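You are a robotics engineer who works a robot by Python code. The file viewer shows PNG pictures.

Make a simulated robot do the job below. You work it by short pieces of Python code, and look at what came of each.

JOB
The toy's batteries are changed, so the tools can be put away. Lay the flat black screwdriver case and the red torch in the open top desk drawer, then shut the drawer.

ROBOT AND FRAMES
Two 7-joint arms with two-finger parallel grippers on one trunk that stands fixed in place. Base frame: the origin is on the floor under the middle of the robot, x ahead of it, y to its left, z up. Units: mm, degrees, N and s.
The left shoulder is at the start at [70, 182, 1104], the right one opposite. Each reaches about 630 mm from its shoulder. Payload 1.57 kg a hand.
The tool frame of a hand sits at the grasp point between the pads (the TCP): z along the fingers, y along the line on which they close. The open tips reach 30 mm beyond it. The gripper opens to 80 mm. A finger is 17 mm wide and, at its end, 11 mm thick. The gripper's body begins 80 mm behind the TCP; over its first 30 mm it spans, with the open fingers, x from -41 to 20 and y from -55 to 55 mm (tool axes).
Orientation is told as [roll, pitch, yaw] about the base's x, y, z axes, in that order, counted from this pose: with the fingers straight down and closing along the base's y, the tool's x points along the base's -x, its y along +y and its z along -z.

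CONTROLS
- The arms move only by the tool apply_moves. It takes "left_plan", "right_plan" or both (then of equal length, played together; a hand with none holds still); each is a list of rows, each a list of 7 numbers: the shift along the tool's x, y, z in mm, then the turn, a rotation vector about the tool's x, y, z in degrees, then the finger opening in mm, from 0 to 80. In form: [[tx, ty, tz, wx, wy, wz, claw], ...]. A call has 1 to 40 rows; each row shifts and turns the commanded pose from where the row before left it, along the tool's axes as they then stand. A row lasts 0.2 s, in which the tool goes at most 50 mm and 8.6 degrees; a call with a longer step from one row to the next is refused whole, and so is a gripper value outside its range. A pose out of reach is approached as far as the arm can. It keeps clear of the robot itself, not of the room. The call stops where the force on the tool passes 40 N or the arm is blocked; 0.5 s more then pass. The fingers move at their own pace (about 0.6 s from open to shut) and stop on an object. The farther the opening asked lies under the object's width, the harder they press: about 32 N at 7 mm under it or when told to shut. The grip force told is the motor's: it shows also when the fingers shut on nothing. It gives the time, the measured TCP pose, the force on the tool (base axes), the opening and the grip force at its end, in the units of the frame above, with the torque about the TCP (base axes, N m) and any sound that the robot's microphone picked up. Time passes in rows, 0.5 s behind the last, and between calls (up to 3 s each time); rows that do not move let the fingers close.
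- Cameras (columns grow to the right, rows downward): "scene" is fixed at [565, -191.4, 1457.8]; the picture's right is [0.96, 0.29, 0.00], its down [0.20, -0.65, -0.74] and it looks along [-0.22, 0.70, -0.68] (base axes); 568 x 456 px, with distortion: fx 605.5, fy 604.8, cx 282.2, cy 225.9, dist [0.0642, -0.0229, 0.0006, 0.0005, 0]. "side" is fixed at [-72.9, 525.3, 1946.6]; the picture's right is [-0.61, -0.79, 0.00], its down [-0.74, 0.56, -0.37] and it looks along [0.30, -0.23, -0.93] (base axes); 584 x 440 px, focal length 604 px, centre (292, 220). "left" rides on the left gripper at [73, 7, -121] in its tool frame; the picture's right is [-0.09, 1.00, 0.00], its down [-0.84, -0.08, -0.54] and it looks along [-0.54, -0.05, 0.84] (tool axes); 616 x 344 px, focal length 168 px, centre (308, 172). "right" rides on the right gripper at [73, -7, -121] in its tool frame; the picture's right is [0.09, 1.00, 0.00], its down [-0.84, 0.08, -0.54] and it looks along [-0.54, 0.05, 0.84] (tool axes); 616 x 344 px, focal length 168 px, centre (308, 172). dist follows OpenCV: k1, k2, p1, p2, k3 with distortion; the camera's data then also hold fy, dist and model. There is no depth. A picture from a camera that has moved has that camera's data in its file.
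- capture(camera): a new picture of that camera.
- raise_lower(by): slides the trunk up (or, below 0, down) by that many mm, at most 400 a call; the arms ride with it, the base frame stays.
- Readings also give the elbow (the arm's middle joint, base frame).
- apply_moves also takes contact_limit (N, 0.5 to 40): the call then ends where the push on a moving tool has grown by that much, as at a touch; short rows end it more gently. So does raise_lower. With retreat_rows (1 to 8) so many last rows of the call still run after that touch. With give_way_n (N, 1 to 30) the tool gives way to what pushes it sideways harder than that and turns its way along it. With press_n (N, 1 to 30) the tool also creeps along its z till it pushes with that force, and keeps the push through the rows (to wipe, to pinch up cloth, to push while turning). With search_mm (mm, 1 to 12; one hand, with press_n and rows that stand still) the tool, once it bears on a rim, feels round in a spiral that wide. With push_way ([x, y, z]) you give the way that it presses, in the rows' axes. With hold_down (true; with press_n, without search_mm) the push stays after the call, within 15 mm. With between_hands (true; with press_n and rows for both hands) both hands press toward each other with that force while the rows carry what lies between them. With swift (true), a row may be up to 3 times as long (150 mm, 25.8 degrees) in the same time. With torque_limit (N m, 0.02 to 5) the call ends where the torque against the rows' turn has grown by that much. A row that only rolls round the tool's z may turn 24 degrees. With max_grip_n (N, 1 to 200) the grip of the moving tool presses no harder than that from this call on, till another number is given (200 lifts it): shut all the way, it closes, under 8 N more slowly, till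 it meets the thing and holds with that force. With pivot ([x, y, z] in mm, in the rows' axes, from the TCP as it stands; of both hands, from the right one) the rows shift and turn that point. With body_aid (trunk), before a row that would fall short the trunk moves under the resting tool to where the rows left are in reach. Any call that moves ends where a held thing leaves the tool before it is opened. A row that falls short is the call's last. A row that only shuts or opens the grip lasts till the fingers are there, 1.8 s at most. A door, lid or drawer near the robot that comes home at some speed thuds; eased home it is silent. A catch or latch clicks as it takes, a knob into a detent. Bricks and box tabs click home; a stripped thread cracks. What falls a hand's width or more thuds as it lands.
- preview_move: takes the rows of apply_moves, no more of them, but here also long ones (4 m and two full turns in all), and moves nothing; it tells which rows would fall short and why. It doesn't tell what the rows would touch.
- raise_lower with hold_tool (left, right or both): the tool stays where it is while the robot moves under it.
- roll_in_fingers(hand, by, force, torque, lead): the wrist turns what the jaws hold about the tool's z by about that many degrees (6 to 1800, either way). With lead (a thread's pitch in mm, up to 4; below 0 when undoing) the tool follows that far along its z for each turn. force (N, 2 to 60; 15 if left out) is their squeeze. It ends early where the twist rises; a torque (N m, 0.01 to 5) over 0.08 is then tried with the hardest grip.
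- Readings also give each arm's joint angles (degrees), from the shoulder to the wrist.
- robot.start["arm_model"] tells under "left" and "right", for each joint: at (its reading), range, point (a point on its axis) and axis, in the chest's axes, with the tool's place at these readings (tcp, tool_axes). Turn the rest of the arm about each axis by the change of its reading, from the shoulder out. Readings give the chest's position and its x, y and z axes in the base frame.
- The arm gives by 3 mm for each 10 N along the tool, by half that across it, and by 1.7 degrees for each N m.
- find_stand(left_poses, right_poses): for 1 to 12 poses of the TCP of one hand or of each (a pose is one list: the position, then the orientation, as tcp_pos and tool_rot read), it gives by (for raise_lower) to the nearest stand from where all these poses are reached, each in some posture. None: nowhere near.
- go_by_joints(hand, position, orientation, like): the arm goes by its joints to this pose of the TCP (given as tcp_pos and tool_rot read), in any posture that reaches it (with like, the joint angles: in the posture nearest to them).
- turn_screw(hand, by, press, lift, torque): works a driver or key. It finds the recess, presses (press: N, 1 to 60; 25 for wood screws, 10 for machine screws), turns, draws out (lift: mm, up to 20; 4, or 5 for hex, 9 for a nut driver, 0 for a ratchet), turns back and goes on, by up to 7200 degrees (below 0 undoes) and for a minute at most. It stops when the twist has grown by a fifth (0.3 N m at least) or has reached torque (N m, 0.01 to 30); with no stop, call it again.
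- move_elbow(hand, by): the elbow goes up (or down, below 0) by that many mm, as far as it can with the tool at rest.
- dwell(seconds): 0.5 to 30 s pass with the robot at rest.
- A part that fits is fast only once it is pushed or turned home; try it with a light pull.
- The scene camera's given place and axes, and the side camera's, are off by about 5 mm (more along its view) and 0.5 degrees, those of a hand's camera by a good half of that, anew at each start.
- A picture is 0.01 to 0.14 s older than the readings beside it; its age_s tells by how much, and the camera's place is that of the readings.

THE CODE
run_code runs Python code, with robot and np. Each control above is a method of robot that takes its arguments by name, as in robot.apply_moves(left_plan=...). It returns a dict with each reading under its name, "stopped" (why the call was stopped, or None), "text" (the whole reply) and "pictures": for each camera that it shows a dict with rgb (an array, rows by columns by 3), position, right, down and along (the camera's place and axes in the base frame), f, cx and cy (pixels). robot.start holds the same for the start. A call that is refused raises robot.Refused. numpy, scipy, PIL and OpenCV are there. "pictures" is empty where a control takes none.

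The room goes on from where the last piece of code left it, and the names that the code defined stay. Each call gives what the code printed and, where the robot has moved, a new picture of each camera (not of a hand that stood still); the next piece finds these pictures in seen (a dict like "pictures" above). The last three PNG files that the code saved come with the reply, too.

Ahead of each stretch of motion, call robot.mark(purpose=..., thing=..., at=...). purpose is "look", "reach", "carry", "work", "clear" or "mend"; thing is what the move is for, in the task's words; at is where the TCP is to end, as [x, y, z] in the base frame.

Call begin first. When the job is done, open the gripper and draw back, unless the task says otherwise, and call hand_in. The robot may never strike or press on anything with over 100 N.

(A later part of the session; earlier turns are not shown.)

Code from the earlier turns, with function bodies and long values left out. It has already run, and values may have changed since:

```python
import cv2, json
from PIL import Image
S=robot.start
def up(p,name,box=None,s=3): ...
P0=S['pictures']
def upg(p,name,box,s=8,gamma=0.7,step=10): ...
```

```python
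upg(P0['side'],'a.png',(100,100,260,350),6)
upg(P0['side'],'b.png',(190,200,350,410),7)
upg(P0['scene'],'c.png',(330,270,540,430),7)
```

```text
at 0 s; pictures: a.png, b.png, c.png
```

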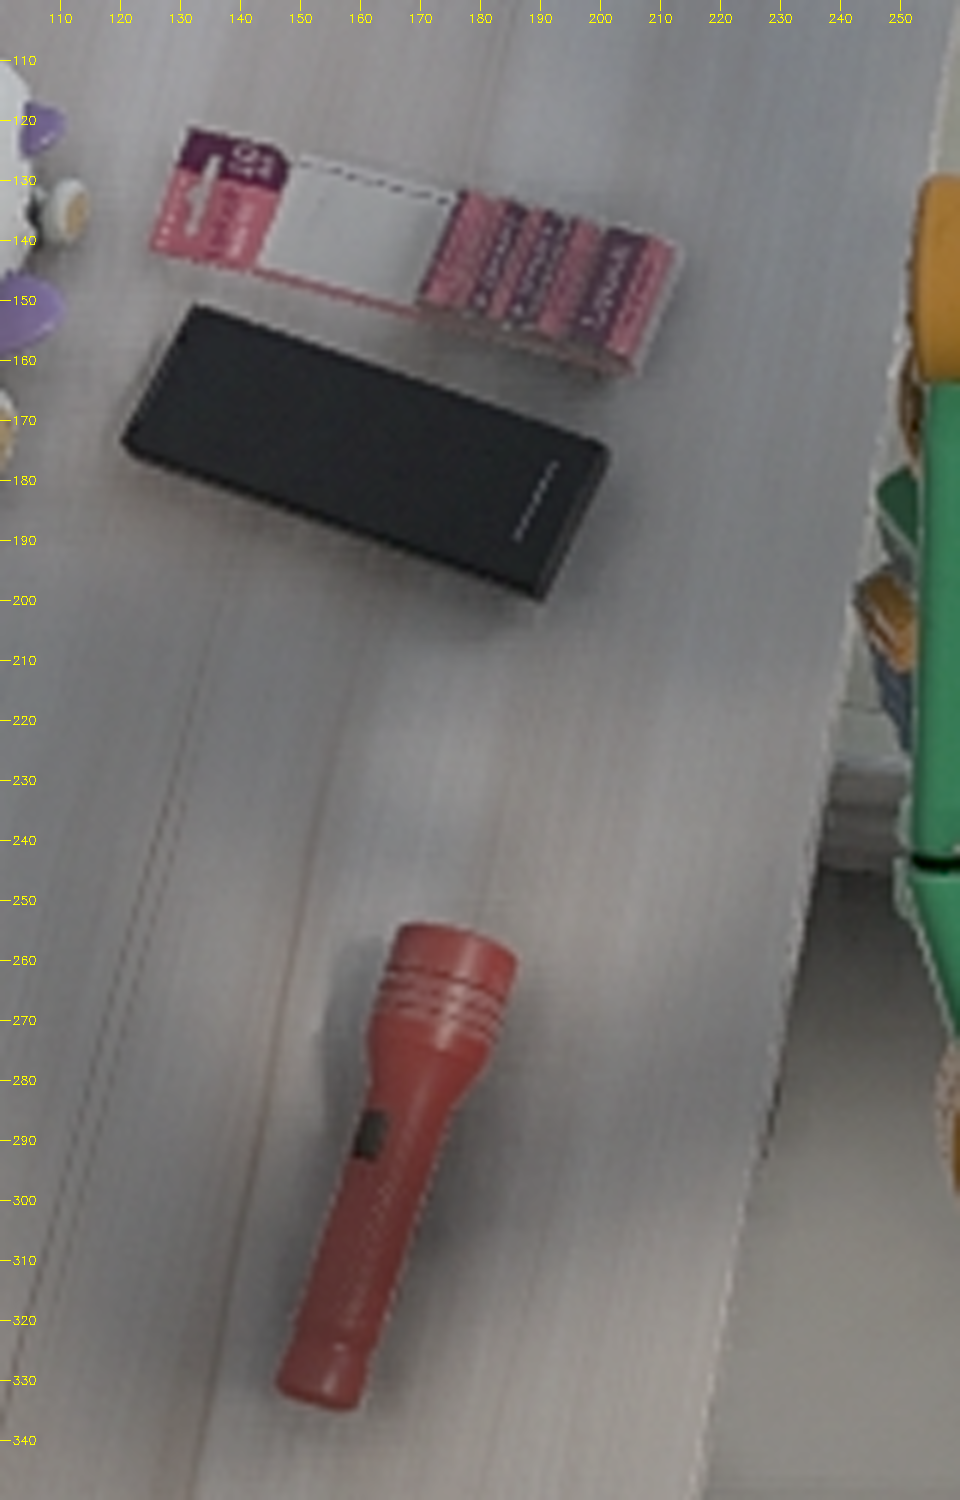

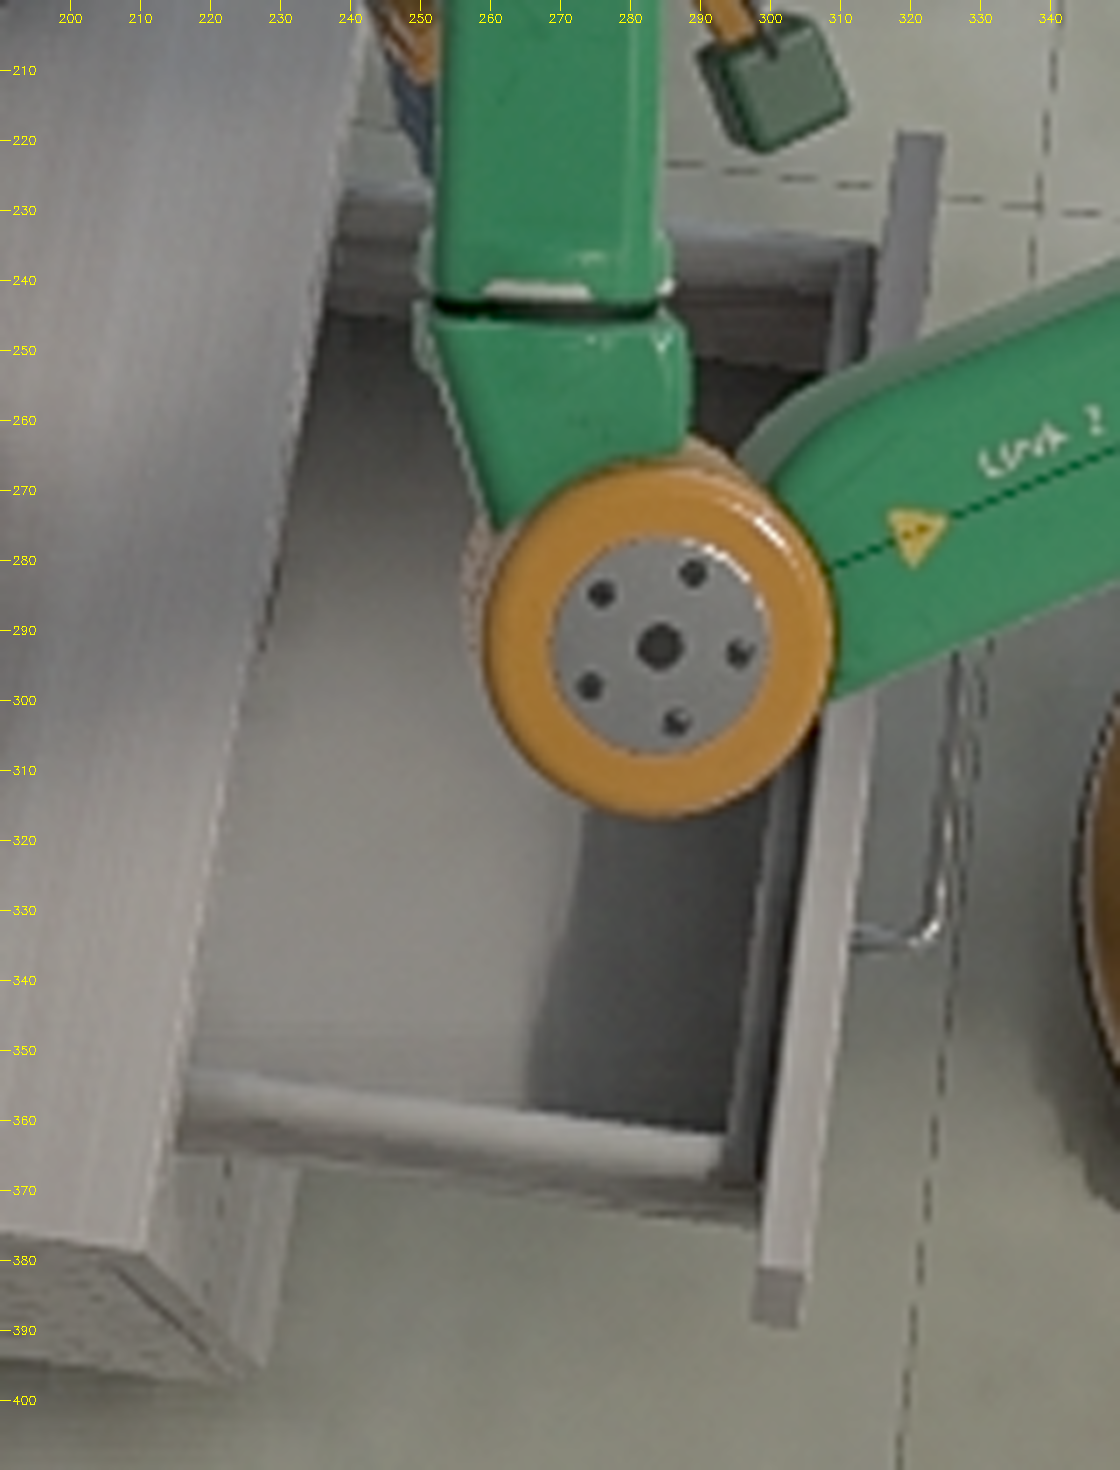

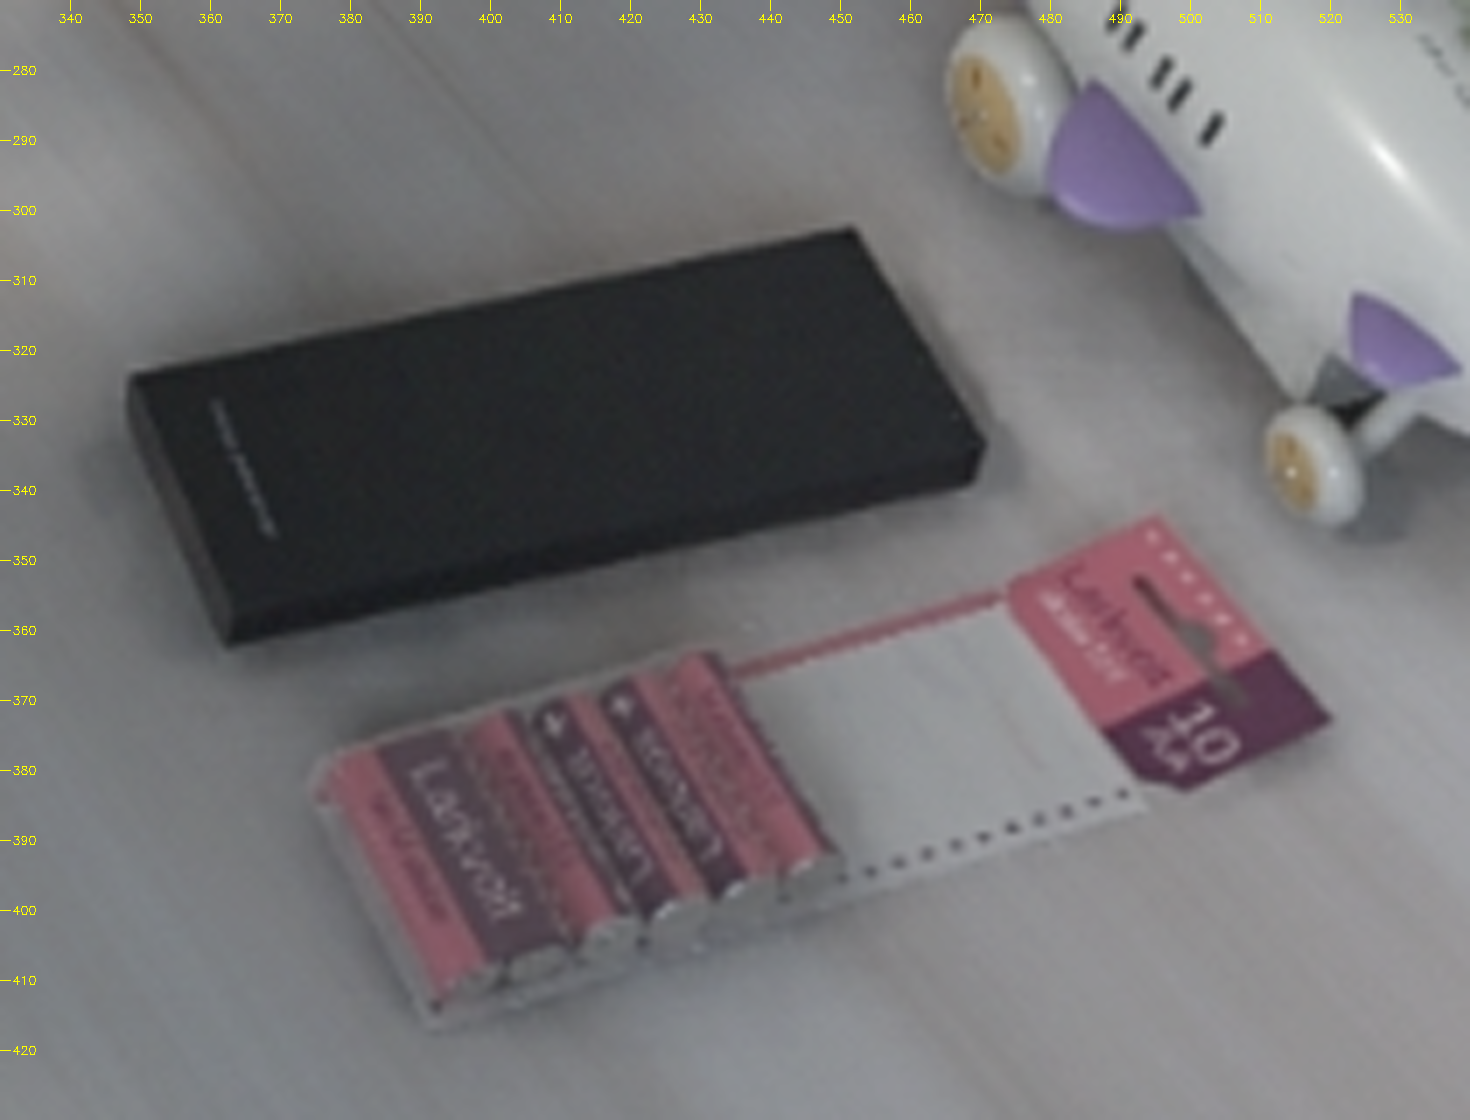

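```python
from scipy.spatial.transform import Rotation as Rot
from scipy.optimize import least_squares
np.set_printoptions(precision=1,suppress=True,linewidth=150)
def cam(p,d=None):
    R=np.array([p['right'],p['down'],p['along']]).T
    U,_,Vt=np.linalg.svd(R);R=U@Vt
    t=np.array(p['position'],float)
    if d is not None:
        t=t+R@d[:3]; R=R@Rot.from_rotvec(np.radians(d[3:])).as_matrix()
    return dict(R=R,t=t,f=p['f'],fy=p.get('fy',p['f']),cx=p['cx'],cy=p['cy'],dist=p.get('dist',None))
def proj(c,X):
    q=(np.atleast_2d(X)-c['t'])@c['R']
    x=q[:,0]/q[:,2];y=q[:,1]/q[:,2]
    if c['dist'] is not None:
        k1,k2,p1,p2,k3=c['dist'];r2=x*x+y*y;g=1+k1*r2+k2*r2*r2
        x,y=x*g+2*p1*x*y+p2*(r2+2*x*x),y*g+p1*(r2+2*y*y)+2*p2*x*y
    return np.stack([c['f']*x+c['cx'],c['fy']*y+c['cy']],1).squeeze()
def ray(c,uv):
    if c['dist'] is not None:
        K=np.array([[c['f'],0,c['cx']],[0,c['fy'],c['cy']],[0,0,1]])
        x,y=cv2.undistortPoints(np.array([[uv]],float),K,np.array(c['dist']))[0,0]
    else: x,y=(uv[0]-c['cx'])/c['f'],(uv[1]-c['cy'])/c['fy']
    d=c['R']@np.array([x,y,1]);return d/np.linalg.norm(d)
def onz(c,uv,z):
    d=ray(c,uv);return c['t']+d*(z-c['t'][2])/d[2]
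def tri(lst):
    A=np.zeros((3,3));b=np.zeros(3)
    for c,uv in lst:
        d=ray(c,uv);M=np.eye(3)-np.outer(d,d);A+=M;b+=M@c['t']
    return np.linalg.solve(A,b)
obs={
'A':dict(scene=(348.6,323.6),side=(190.2,198.3),left=(347.7,185.8),right=(426.4,175.2)),
'B':dict(scene=(363.1,357.4),side=(201.2,174.5),left=(328.3,196.7),right=(402.8,182.4)),
'C':dict(scene=(471.1,333.3),side=(132.5,150.5)),
'D':dict(scene=(451.9,302.4),side=(120,173.3),left=(375.2,220.5),right=(431.6,211.6)),
'deskFL':dict(side=(210,378.6),left=(469,0.7),right=(606,23)),
'deskBL':dict(scene=(447.7,127),left=(563.3,190),right=(587,206.6)),
'dfo':dict(scene=(165,428.3),side=(325,219.3),left=(252,109.5),right=(368,83)),
'dfi':dict(scene=(173.8,424.7),side=(318.3,218.7),left=(256.7,113.5),right=(370,86.6)),
'ptip':dict(scene=(263.7,361.7),left=(342,114.2),right=(420,106.8)),
'per':dict(scene=(228.3,292.5),left=(392.5,63.3),right=(482,69)),
'sw':dict(scene=(289.2,227),side=(161.5,289.2),left=(429.7,131.2),right=(527.6,133)),
'card1':dict(scene=(520.3,372.7),side=(131.7,121.2)),
'card2':dict(scene=(495.6,343.3),side=(124.8,141.5)),
'lens':dict(scene=(303.3,261.3),right=(486,145.5)),
}
names=['scene','side','left','right']
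C0={n:cam(P0[n]) for n in names}
X0={k:tri([(C0[n],uv) for n,uv in o.items()]) for k,o in obs.items()}
for k in obs: print(k,X0[k],[ (n,proj(C0[n],X0[k])-uv) for n,uv in obs[k].items()])
keys=list(obs)
def res(v):
    r=[]
    Cs={n:cam(P0[n],v[6*i:6*i+6]) for i,n in enumerate(names)}
    for i,n in enumerate(names):
        s=1 if i<2 else .6
        r+=list(v[6*i:6*i+6]/(s*np.array([3,3,5,.3,.3,.3])))
    for j,k in enumerate(keys):
        for n,uv in obs[k].items(): r+=list((proj(Cs[n],v[24+3*j:27+3*j])-uv)/0.5)
    return np.array(r)
sol=least_squares(res,np.concatenate([np.zeros(24)]+[X0[k] for k in keys]))
v=sol.x;print(sol.cost);print(np.round(v[:24].reshape(4,6),2).tolist())
C={n:cam(P0[n],v[6*i:6*i+6]) for i,n in enumerate(names)}
X={k:v[24+3*j:27+3*j] for j,k in enumerate(keys)}
for k in obs: print(k,X[k],[ (n,proj(C[n],X[k])-uv) for n,uv in obs[k].items()])
```

```text
A [487.9 382.6 732.4] [('scene', array([-3.2,  0.1])), ('side', array([-2.2,  2.6])), ('left', array([-1.4,  2.2])), ('right', array([-1. ,  0.2]))]
B [521.6 330.2 730.1] [('scene', array([-2.7,  0.9])), ('side', array([-1.9,  2.7])), ('left', array([-1.3,  1.6])), ('right', array([-0.5,  0.7]))]
C [666.  414.1 738.8] [('scene', array([-0.9,  0.4])), ('side', array([-0.5, -0.3]))]
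D [632.1 472.8 729.9] [('scene', array([-2.7,  0.2])), ('side', array([-1.5,  3.6])), ('left', array([-1.4,  1.2])), ('right', array([-0.9,  1.4]))]
deskFL [144.2 560.3 725.3] [('side', array([0.8, 1.1])), ('left', array([-2.4,  3.1])), ('right', array([ 2.5, -0.4]))]
deskBL [ 578.9 1021.8  700.8] [('scene', array([-0.3, -1.7])), ('left', array([-0.9, -0.2])), ('right', array([-1.3, -0.1]))]
dfo [281.1 167.4 690.2] [('scene', array([-4.5, -0. ])), ('side', array([-2.3,  2.8])), ('left', array([-1. ,  3.1])), ('right', array([-1.1,  0.3]))]
dfi [290.2 176.1 688.6] [('scene', array([-4.3,  0.3])), ('side', array([-1.2,  2.8])), ('left', array([-0.7,  2.6])), ('right', array([-0.7,  1.4]))]
ptip [343.2 404.1 544.2] [('scene', array([-2.3,  0. ])), ('left', array([1.1, 0.2])), ('right', array([-1.2,  0.9]))]
per [222.4 541.7 538.9] [('scene', array([-2.2,  0.2])), ('left', array([1.4, 1.1])), ('right', array([-1.3,  0.4]))]
sw [345.3 542.  752. ] [('scene', array([-3.9, -0.5])), ('side', array([-1.2,  2.6])), ('left', array([-2.2,  3. ])), ('right', array([-1.4,  1.3]))]
card1 [737.4 373.6 729.6] [('scene', array([-0.3,  0.1])), ('side', array([-0.2, -0.1]))]
card2 [702.4 414.7 728.9] [('scene', array([-0.8,  0.3])), ('side', array([-0.5, -0.3]))]
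lens [389.7 500.  723.3] [('scene', array([-0.1, -0.9])), ('right', array([-0.9, -0. ]))]
14.703351788392927
[[-1.29, 0.1, -2.53, 0.14, -0.39, -0.02], [-0.97, 1.33, 0.75, -0.39, -0.12, -0.13], [0.09, 1.6, 1.43, -0.02, -0.06, 0.01], [0.03, -1.16, -0.9, -0.11, -0.02, -0.02]]
A [484.6 385.2 731.3] [('scene', array([-0.1,  0.1])), ('side', array([-0.5, -0.4])), ('left', array([-0.2,  0.3])), ('right', array([ 0.1, -0.8]))]
B [517.9 332.8 729.8] [('scene', array([0. , 0.2])), ('side', array([-0.1, -0.3])), ('left', array([-0.2, -0.1])), ('right', array([ 0.6, -0.2]))]
C [661.1 422.9 730.3] [('scene', array([-0.,  0.])), ('side', array([-0., -0.]))]
D [628.6 475.4 729.5] [('scene', array([0.1, 0.1])), ('side', array([0.2, 0.3])), ('left', array([-0. , -0.1])), ('right', array([0.1, 0.6]))]
deskFL [141.9 568.7 715.8] [('side', array([0.1, 0.1])), ('left', array([0., 0.])), ('right', array([0. , 0.1]))]
deskBL [569.4 999.1 713.2] [('scene', array([ 0. , -0.1])), ('left', array([-0.1, -0.1])), ('right', array([0.1, 0. ]))]
dfo [278.3 169.3 687.3] [('scene', array([ 0.1, -0.1])), ('side', array([-0.5,  0.1])), ('left', array([-0.2,  0.5])), ('right', array([-0.3, -0.8]))]
dfi [287.3 178.3 686. ] [('scene', array([ 0.1, -0. ])), ('side', array([0.6, 0.1])), ('left', array([ 0.1, -0. ])), ('right', array([0.2, 0.3]))]
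ptip [340.2 398.5 555.1] [('scene', array([-0.2, -0.3])), ('left', array([ 0.2, -0.5])), ('right', array([-0.6,  0.6]))]
per [221.8 530.3 555.2] [('scene', array([-0.2,  0.1])), ('left', array([0.2, 0.1])), ('right', array([-0. ,  0.1]))]
sw [342.1 545.7 750. ] [('scene', array([-0.1,  0.1])), ('side', array([0., 0.])), ('left', array([0.2, 0. ])), ('right', array([-0.1,  0.1]))]
card1 [733.4 382.6 719.6] [('scene', array([ 0.2, -0.1])), ('side', array([0.3, 0.2]))]
card2 [697.9 423.8 720. ] [('scene', array([-0.,  0.])), ('side', array([-0., -0.]))]
lens [384.7 487.1 735.9] [('scene', array([-0. , -0.1])), ('right', array([-0.1, -0. ]))]
at 0 s; pictures: none, as the robot has not moved
```

```python
zd=715
# desk front edge
pts=[onz(C['side'],uv,zd) for uv in [(210,378.6),(278.3,0),(236.5,240)]]+[onz(C['scene'],uv,zd) for uv in [(100+620/6,180+320/6),(100+1410/6,180+1575/6)]]+[onz(C['left'],uv,zd) for uv in [(469,.7),(230+390/6,1085/6)]]
pts=np.array(pts);print(pts)
m=pts.mean(0);dv=np.linalg.svd(pts-m)[2][0];print(dv*100,np.degrees(np.arctan2(dv[1],dv[0])))
th=np.radians(45.3)
e1=np.array([np.cos(th),np.sin(th),0]);e2=np.array([-np.sin(th),np.cos(th),0]);O=np.array([141.9,568.7,0])
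def D(X): X=np.array(X)-O;return np.array([X@e1,X@e2,X[...,2]]).T
def W(a,b,z): return O+a*e1+b*e2+np.array([0,0,z])
print(D(pts))
for k in X: print(k,D(X[k]))
print('front left top',D(onz(C['side'],(190+762/7,200+1267/7),687)),D(onz(C['side'],(190+806/7,200+1271/7),687)))
# handle
h1=tri([(C['scene'],(100+195/6,180+1368/6)),(C['left'],(230+290/6,325/6)),(C['right'],(330+314/5,172/5))]);print('h1',D(h1))
h1b=tri([(C['scene'],(100+287/6,180+1340/6)),(C['right'],(330+326/5,218/5))]);print('h1b',D(h1b))
h2=tri([(C['side'],(190+930/7,200+935/7)),(C['left'],(230+465/6,28/6))]);print('h2',D(h2))
def ortho(p,c,z,a=(-260,320),b=(-520,60),s=2.5,gamma=.7):
    A,B=np.meshgrid(np.arange(a[1],a[0],-1/s),np.arange(b[1],b[0],-1/s),indexing='ij')
    Xs=O+A.reshape(-1,1)*e1+B.reshape(-1,1)*e2+np.array([0,0,z])
    uv=proj(c,Xs).reshape(A.shape+(2,)).astype(np.float32)-.5
    im=cv2.remap(p['rgb'],uv[...,0],uv[...,1],cv2.INTER_CUBIC)
    im=(255*(im/255.)**gamma).astype(np.uint8).copy()
    ov=im.copy()
    for x in range(int(np.ceil(a[0]/50))*50,a[1],50):
        Y=int((a[1]-x)*s);cv2.line(ov,(0,Y),(im.shape[1],Y),(255,255,0),1);cv2.putText(im,str(x),(2,Y-3),0,.5,(255,255,0),1)
    for x in range(int(np.ceil(b[0]/50))*50,b[1],50):
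        Y=int((b[1]-x)*s);cv2.line(ov,(Y,0),(Y,im.shape[0]),(255,255,0),1);cv2.putText(im,str(x),(Y+2,14),0,.5,(255,255,0),1)
    return cv2.addWeighted(im,.75,ov,.25,0)
Image.fromarray(ortho(P0['side'],C['side'],731)).save('a.png')
Image.fromarray(ortho(P0['scene'],C['scene'],731)).save('b.png')
Image.fromarray(ortho(P0['left'],C['left'],731)).save('c.png')
```

```text
[[ 142.3  568.8  715. ]
 [ 813.7 -103.2  715. ]
 [ 348.2  358.1  715. ]
 [ 188.8  521.   715. ]
 [ 508.6  203.3  715. ]
 [ 141.7  569.2  715. ]
 [ 466.   245.4  715. ]]
[ 70.7 -70.7  -0. ] -44.98197826846199
[[   0.3   -0.2  715. ]
 [  -5.1 -950.1  715. ]
 [  -4.6 -294.8  715. ]
 [  -0.9  -66.9  715. ]
 [  -1.8 -517.7  715. ]
 [   0.3    0.5  715. ]
 [  -1.8 -457.8  715. ]]
A [ 110.6 -372.6  731.3]
B [  96.8 -433.2  729.8]
C [ 261.6 -471.6  730.3]
D [ 276.  -411.5  729.5]
deskFL [ -0.   -0.  715.8]
deskBL [606.6  -1.1 713.2]
dfo [-187.9 -377.9  687.3]
dfi [-175.3 -378.   686. ]
ptip [  18.5 -260.7  555.1]
per [ 28.9 -83.8 555.2]
sw [ 124.5 -158.5  750. ]
card1 [ 283.8 -551.4  719.6]
card2 [ 288.1 -497.2  720. ]
lens [ 112.8 -230.   735.9]
front left top [-174.9  -21.5  687. ] [-187.6  -22.   687. ]
h1 [-214.2 -258.1  583.5]
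h1b [-190.6 -257.9  576.5]
h2 [-214.9 -144.   580.9]
at 0 s; pictures: a.png, b.png, c.png
```

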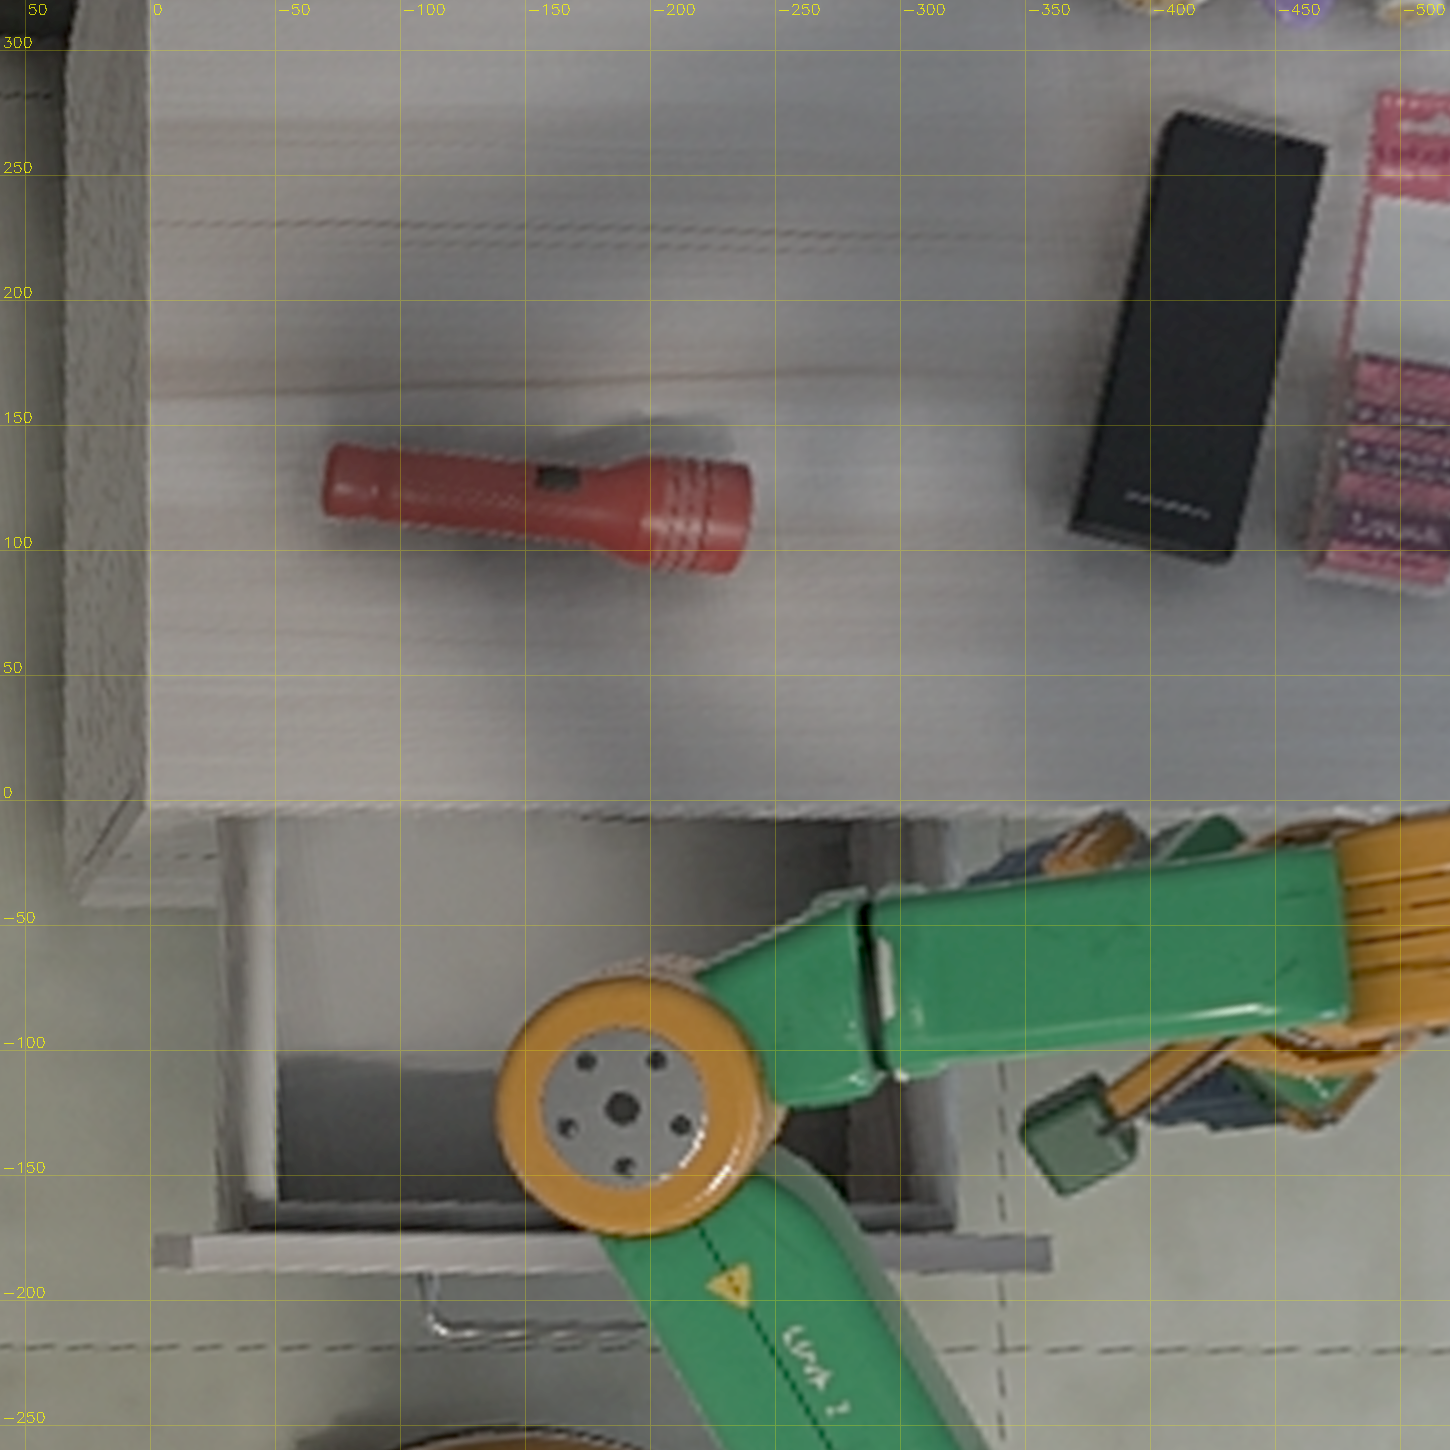

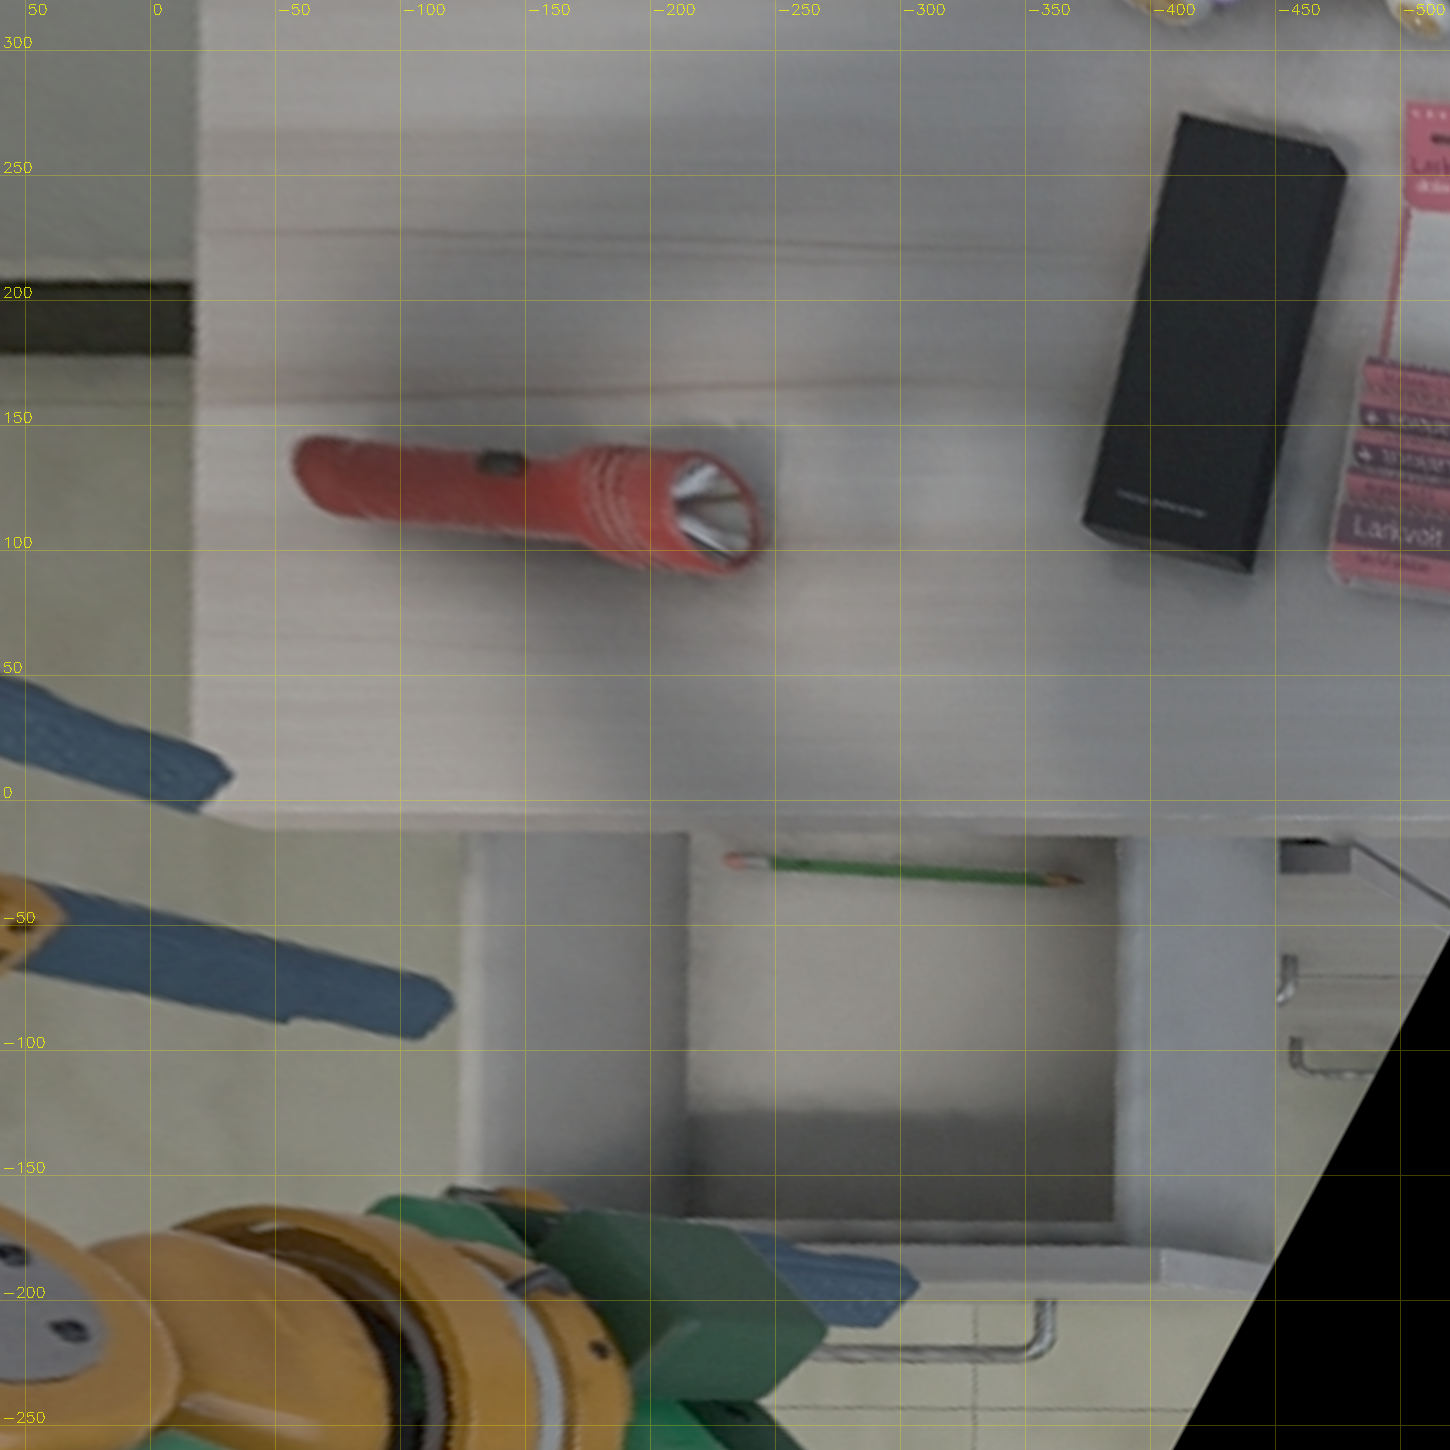

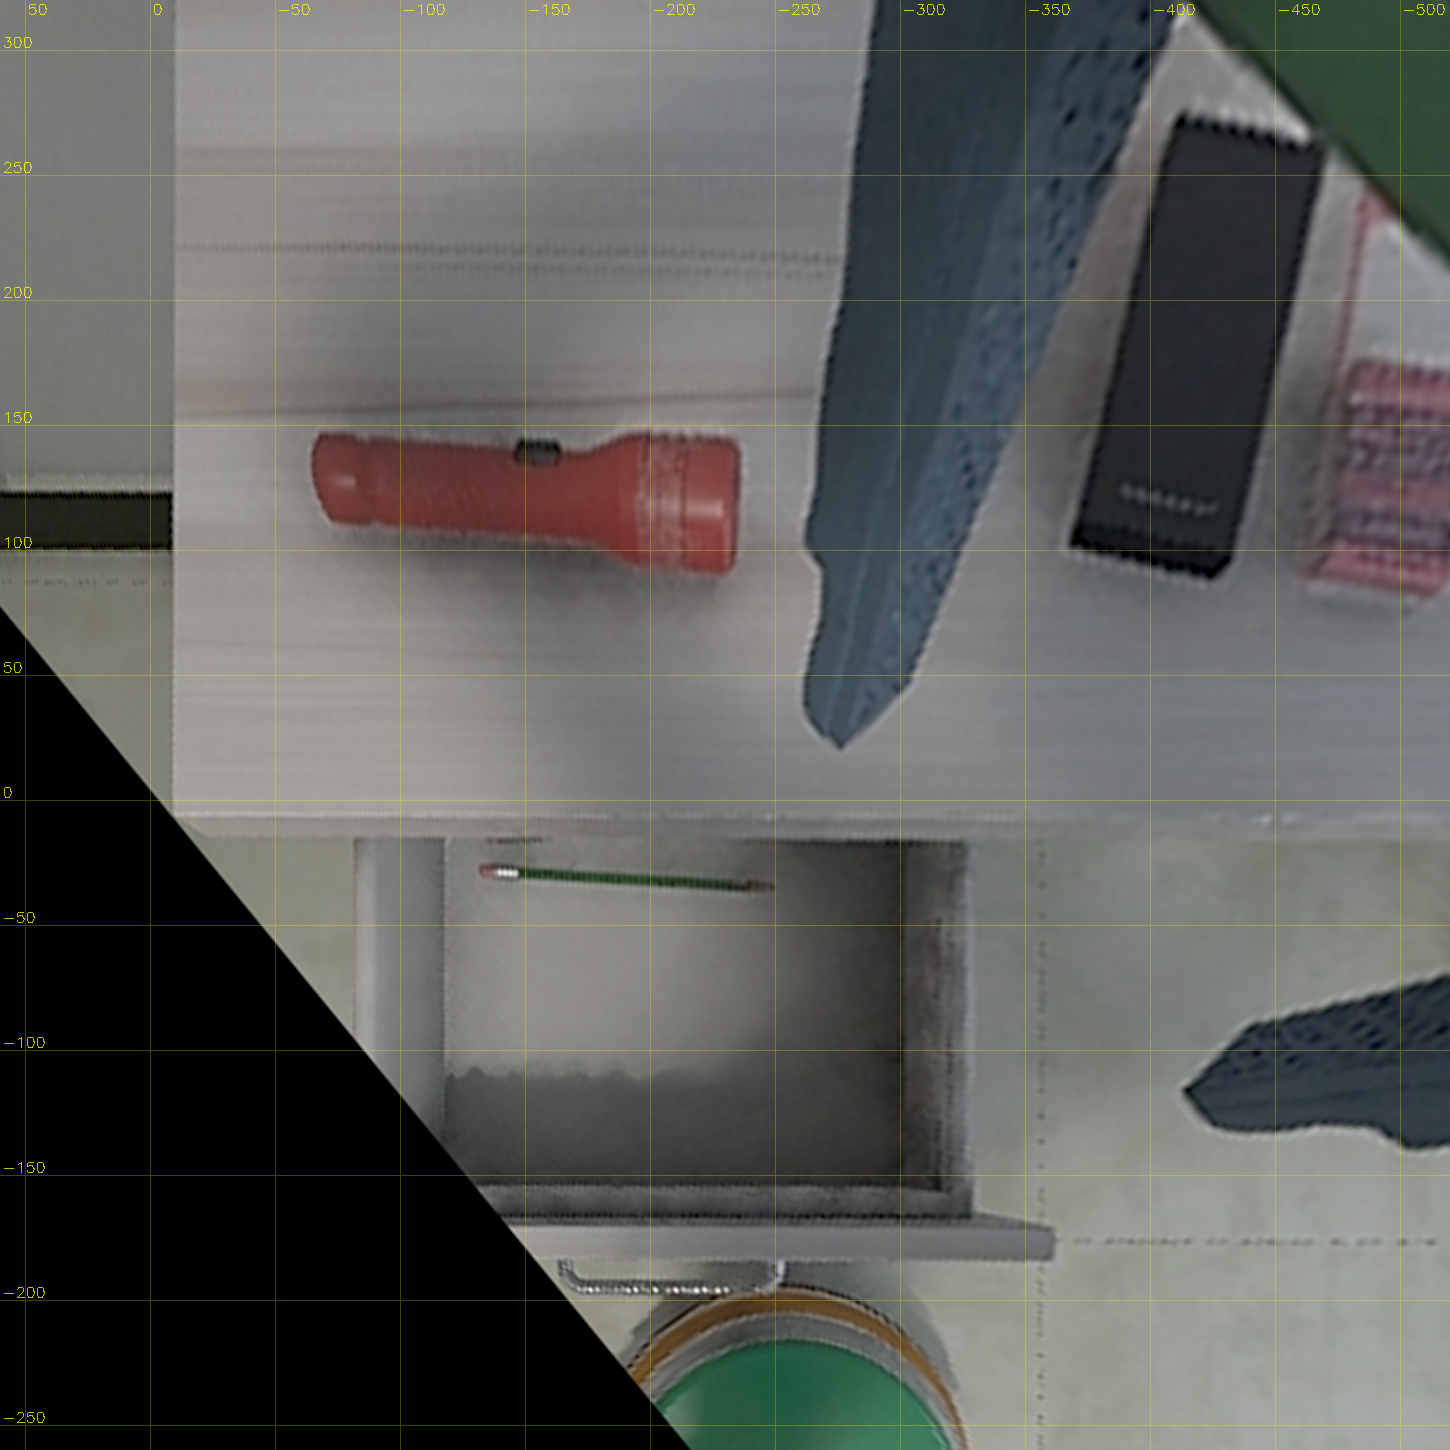

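```python
th=np.radians(45.05)
e1=np.array([np.cos(th),np.sin(th),0]);e2=np.array([-np.sin(th),np.cos(th),0])
for k in X: print(k,D(X[k]))
R0=np.diag([-1.,1,-1])
def Rof(rpy): return Rot.from_euler('xyz',rpy,degrees=True).as_matrix()@R0
def rpyof(R): return Rot.from_matrix(R@R0.T).as_euler('xyz',degrees=True)
def boxpts(x,y,z):
    P=np.array([[a,b,c] for a in x for b in y for c in z],float)
    E=[(i,j) for i in range(8) for j in range(i) if bin(i^j).count('1')==1]
    return [(P[i],P[j]) for i,j in E]
def circ(r,z,n=24):
    P=[np.array([r*np.cos(t),r*np.sin(t),z]) for t in np.linspace(0,2*np.pi,n+1)]
    return list(zip(P[:-1],P[1:]))
def hand_edges(w=80):
    return boxpts((-8.5,8.5),(w/2,w/2+11),(0,30))+boxpts((-8.5,8.5),(-w/2,-w/2-11),(0,30))+boxpts((-41,20),(-55,55),(-80,-110))+circ(42,-150)+boxpts((72,74),(6,8),(-120,-122))
def overlay(p,c,edges,name,box,s=6,gamma=.7):
    im=p['rgb'][box[1]:box[3],box[0]:box[2]]
    im=(255*(im/255.)**gamma).astype(np.uint8)
    im=cv2.resize(im,None,fx=s,fy=s,interpolation=cv2.INTER_CUBIC).copy()
    for a,b in edges:
        if ((np.array([a,b])-c['t'])@c['R'][:,2]).min()<5: continue
        u=(proj(c,np.array([a,b]))-box[:2])*s
        cv2.line(im,tuple(int(k) for k in u[0]),tuple(int(k) for k in u[1]),(255,255,0),1,cv2.LINE_AA)
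    Image.fromarray(im).save(name)
def tf(E,p,R): return [(p+R@a,p+R@b) for a,b in E]
pl=np.array(S['left_tcp_pos']);Rl=Rof(S['left_tool_rot']);pr=np.array(S['right_tcp_pos']);Rr=Rof(S['right_tool_rot'])
E=tf(hand_edges(),pl,Rl)+tf(hand_edges(),pr,Rr)
Rd=np.array([e1,e2,[0,0,1]]).T
Ed=tf(boxpts((-162,0),(-62,-338),(551,640))+boxpts((-187,-174),(-22,-378),(687,480)),O,Rd)
overlay(P0['scene'],C['scene'],E+Ed,'a.png',(0,0,340,456),4)
overlay(P0['side'],C['side'],E+Ed,'b.png',(190,0,460,400),4)
overlay(P0['left'],C['left'],Ed+tf(hand_edges(),pl,Rl),'c.png',(130,0,500,344),4)
print(D([70,182,1104]))
```

```text
A [ 112.3 -372.2  731.3]
B [  98.7 -432.8  729.8]
C [ 263.6 -470.4  730.3]
D [ 277.8 -410.3  729.5]
deskFL [ -0.   -0.  715.8]
deskBL [606.6   1.5 713.2]
dfo [-186.3 -378.7  687.3]
dfi [-173.6 -378.7  686. ]
ptip [  19.6 -260.6  555.1]
per [ 29.3 -83.6 555.2]
sw [ 125.2 -158.   750. ]
card1 [ 286.2 -550.1  719.6]
card2 [ 290.3 -495.9  720. ]
lens [ 113.8 -229.5  735.9]
[-324.5 -222.3 1104. ]
at 0 s; pictures: a.png, b.png, c.png
```

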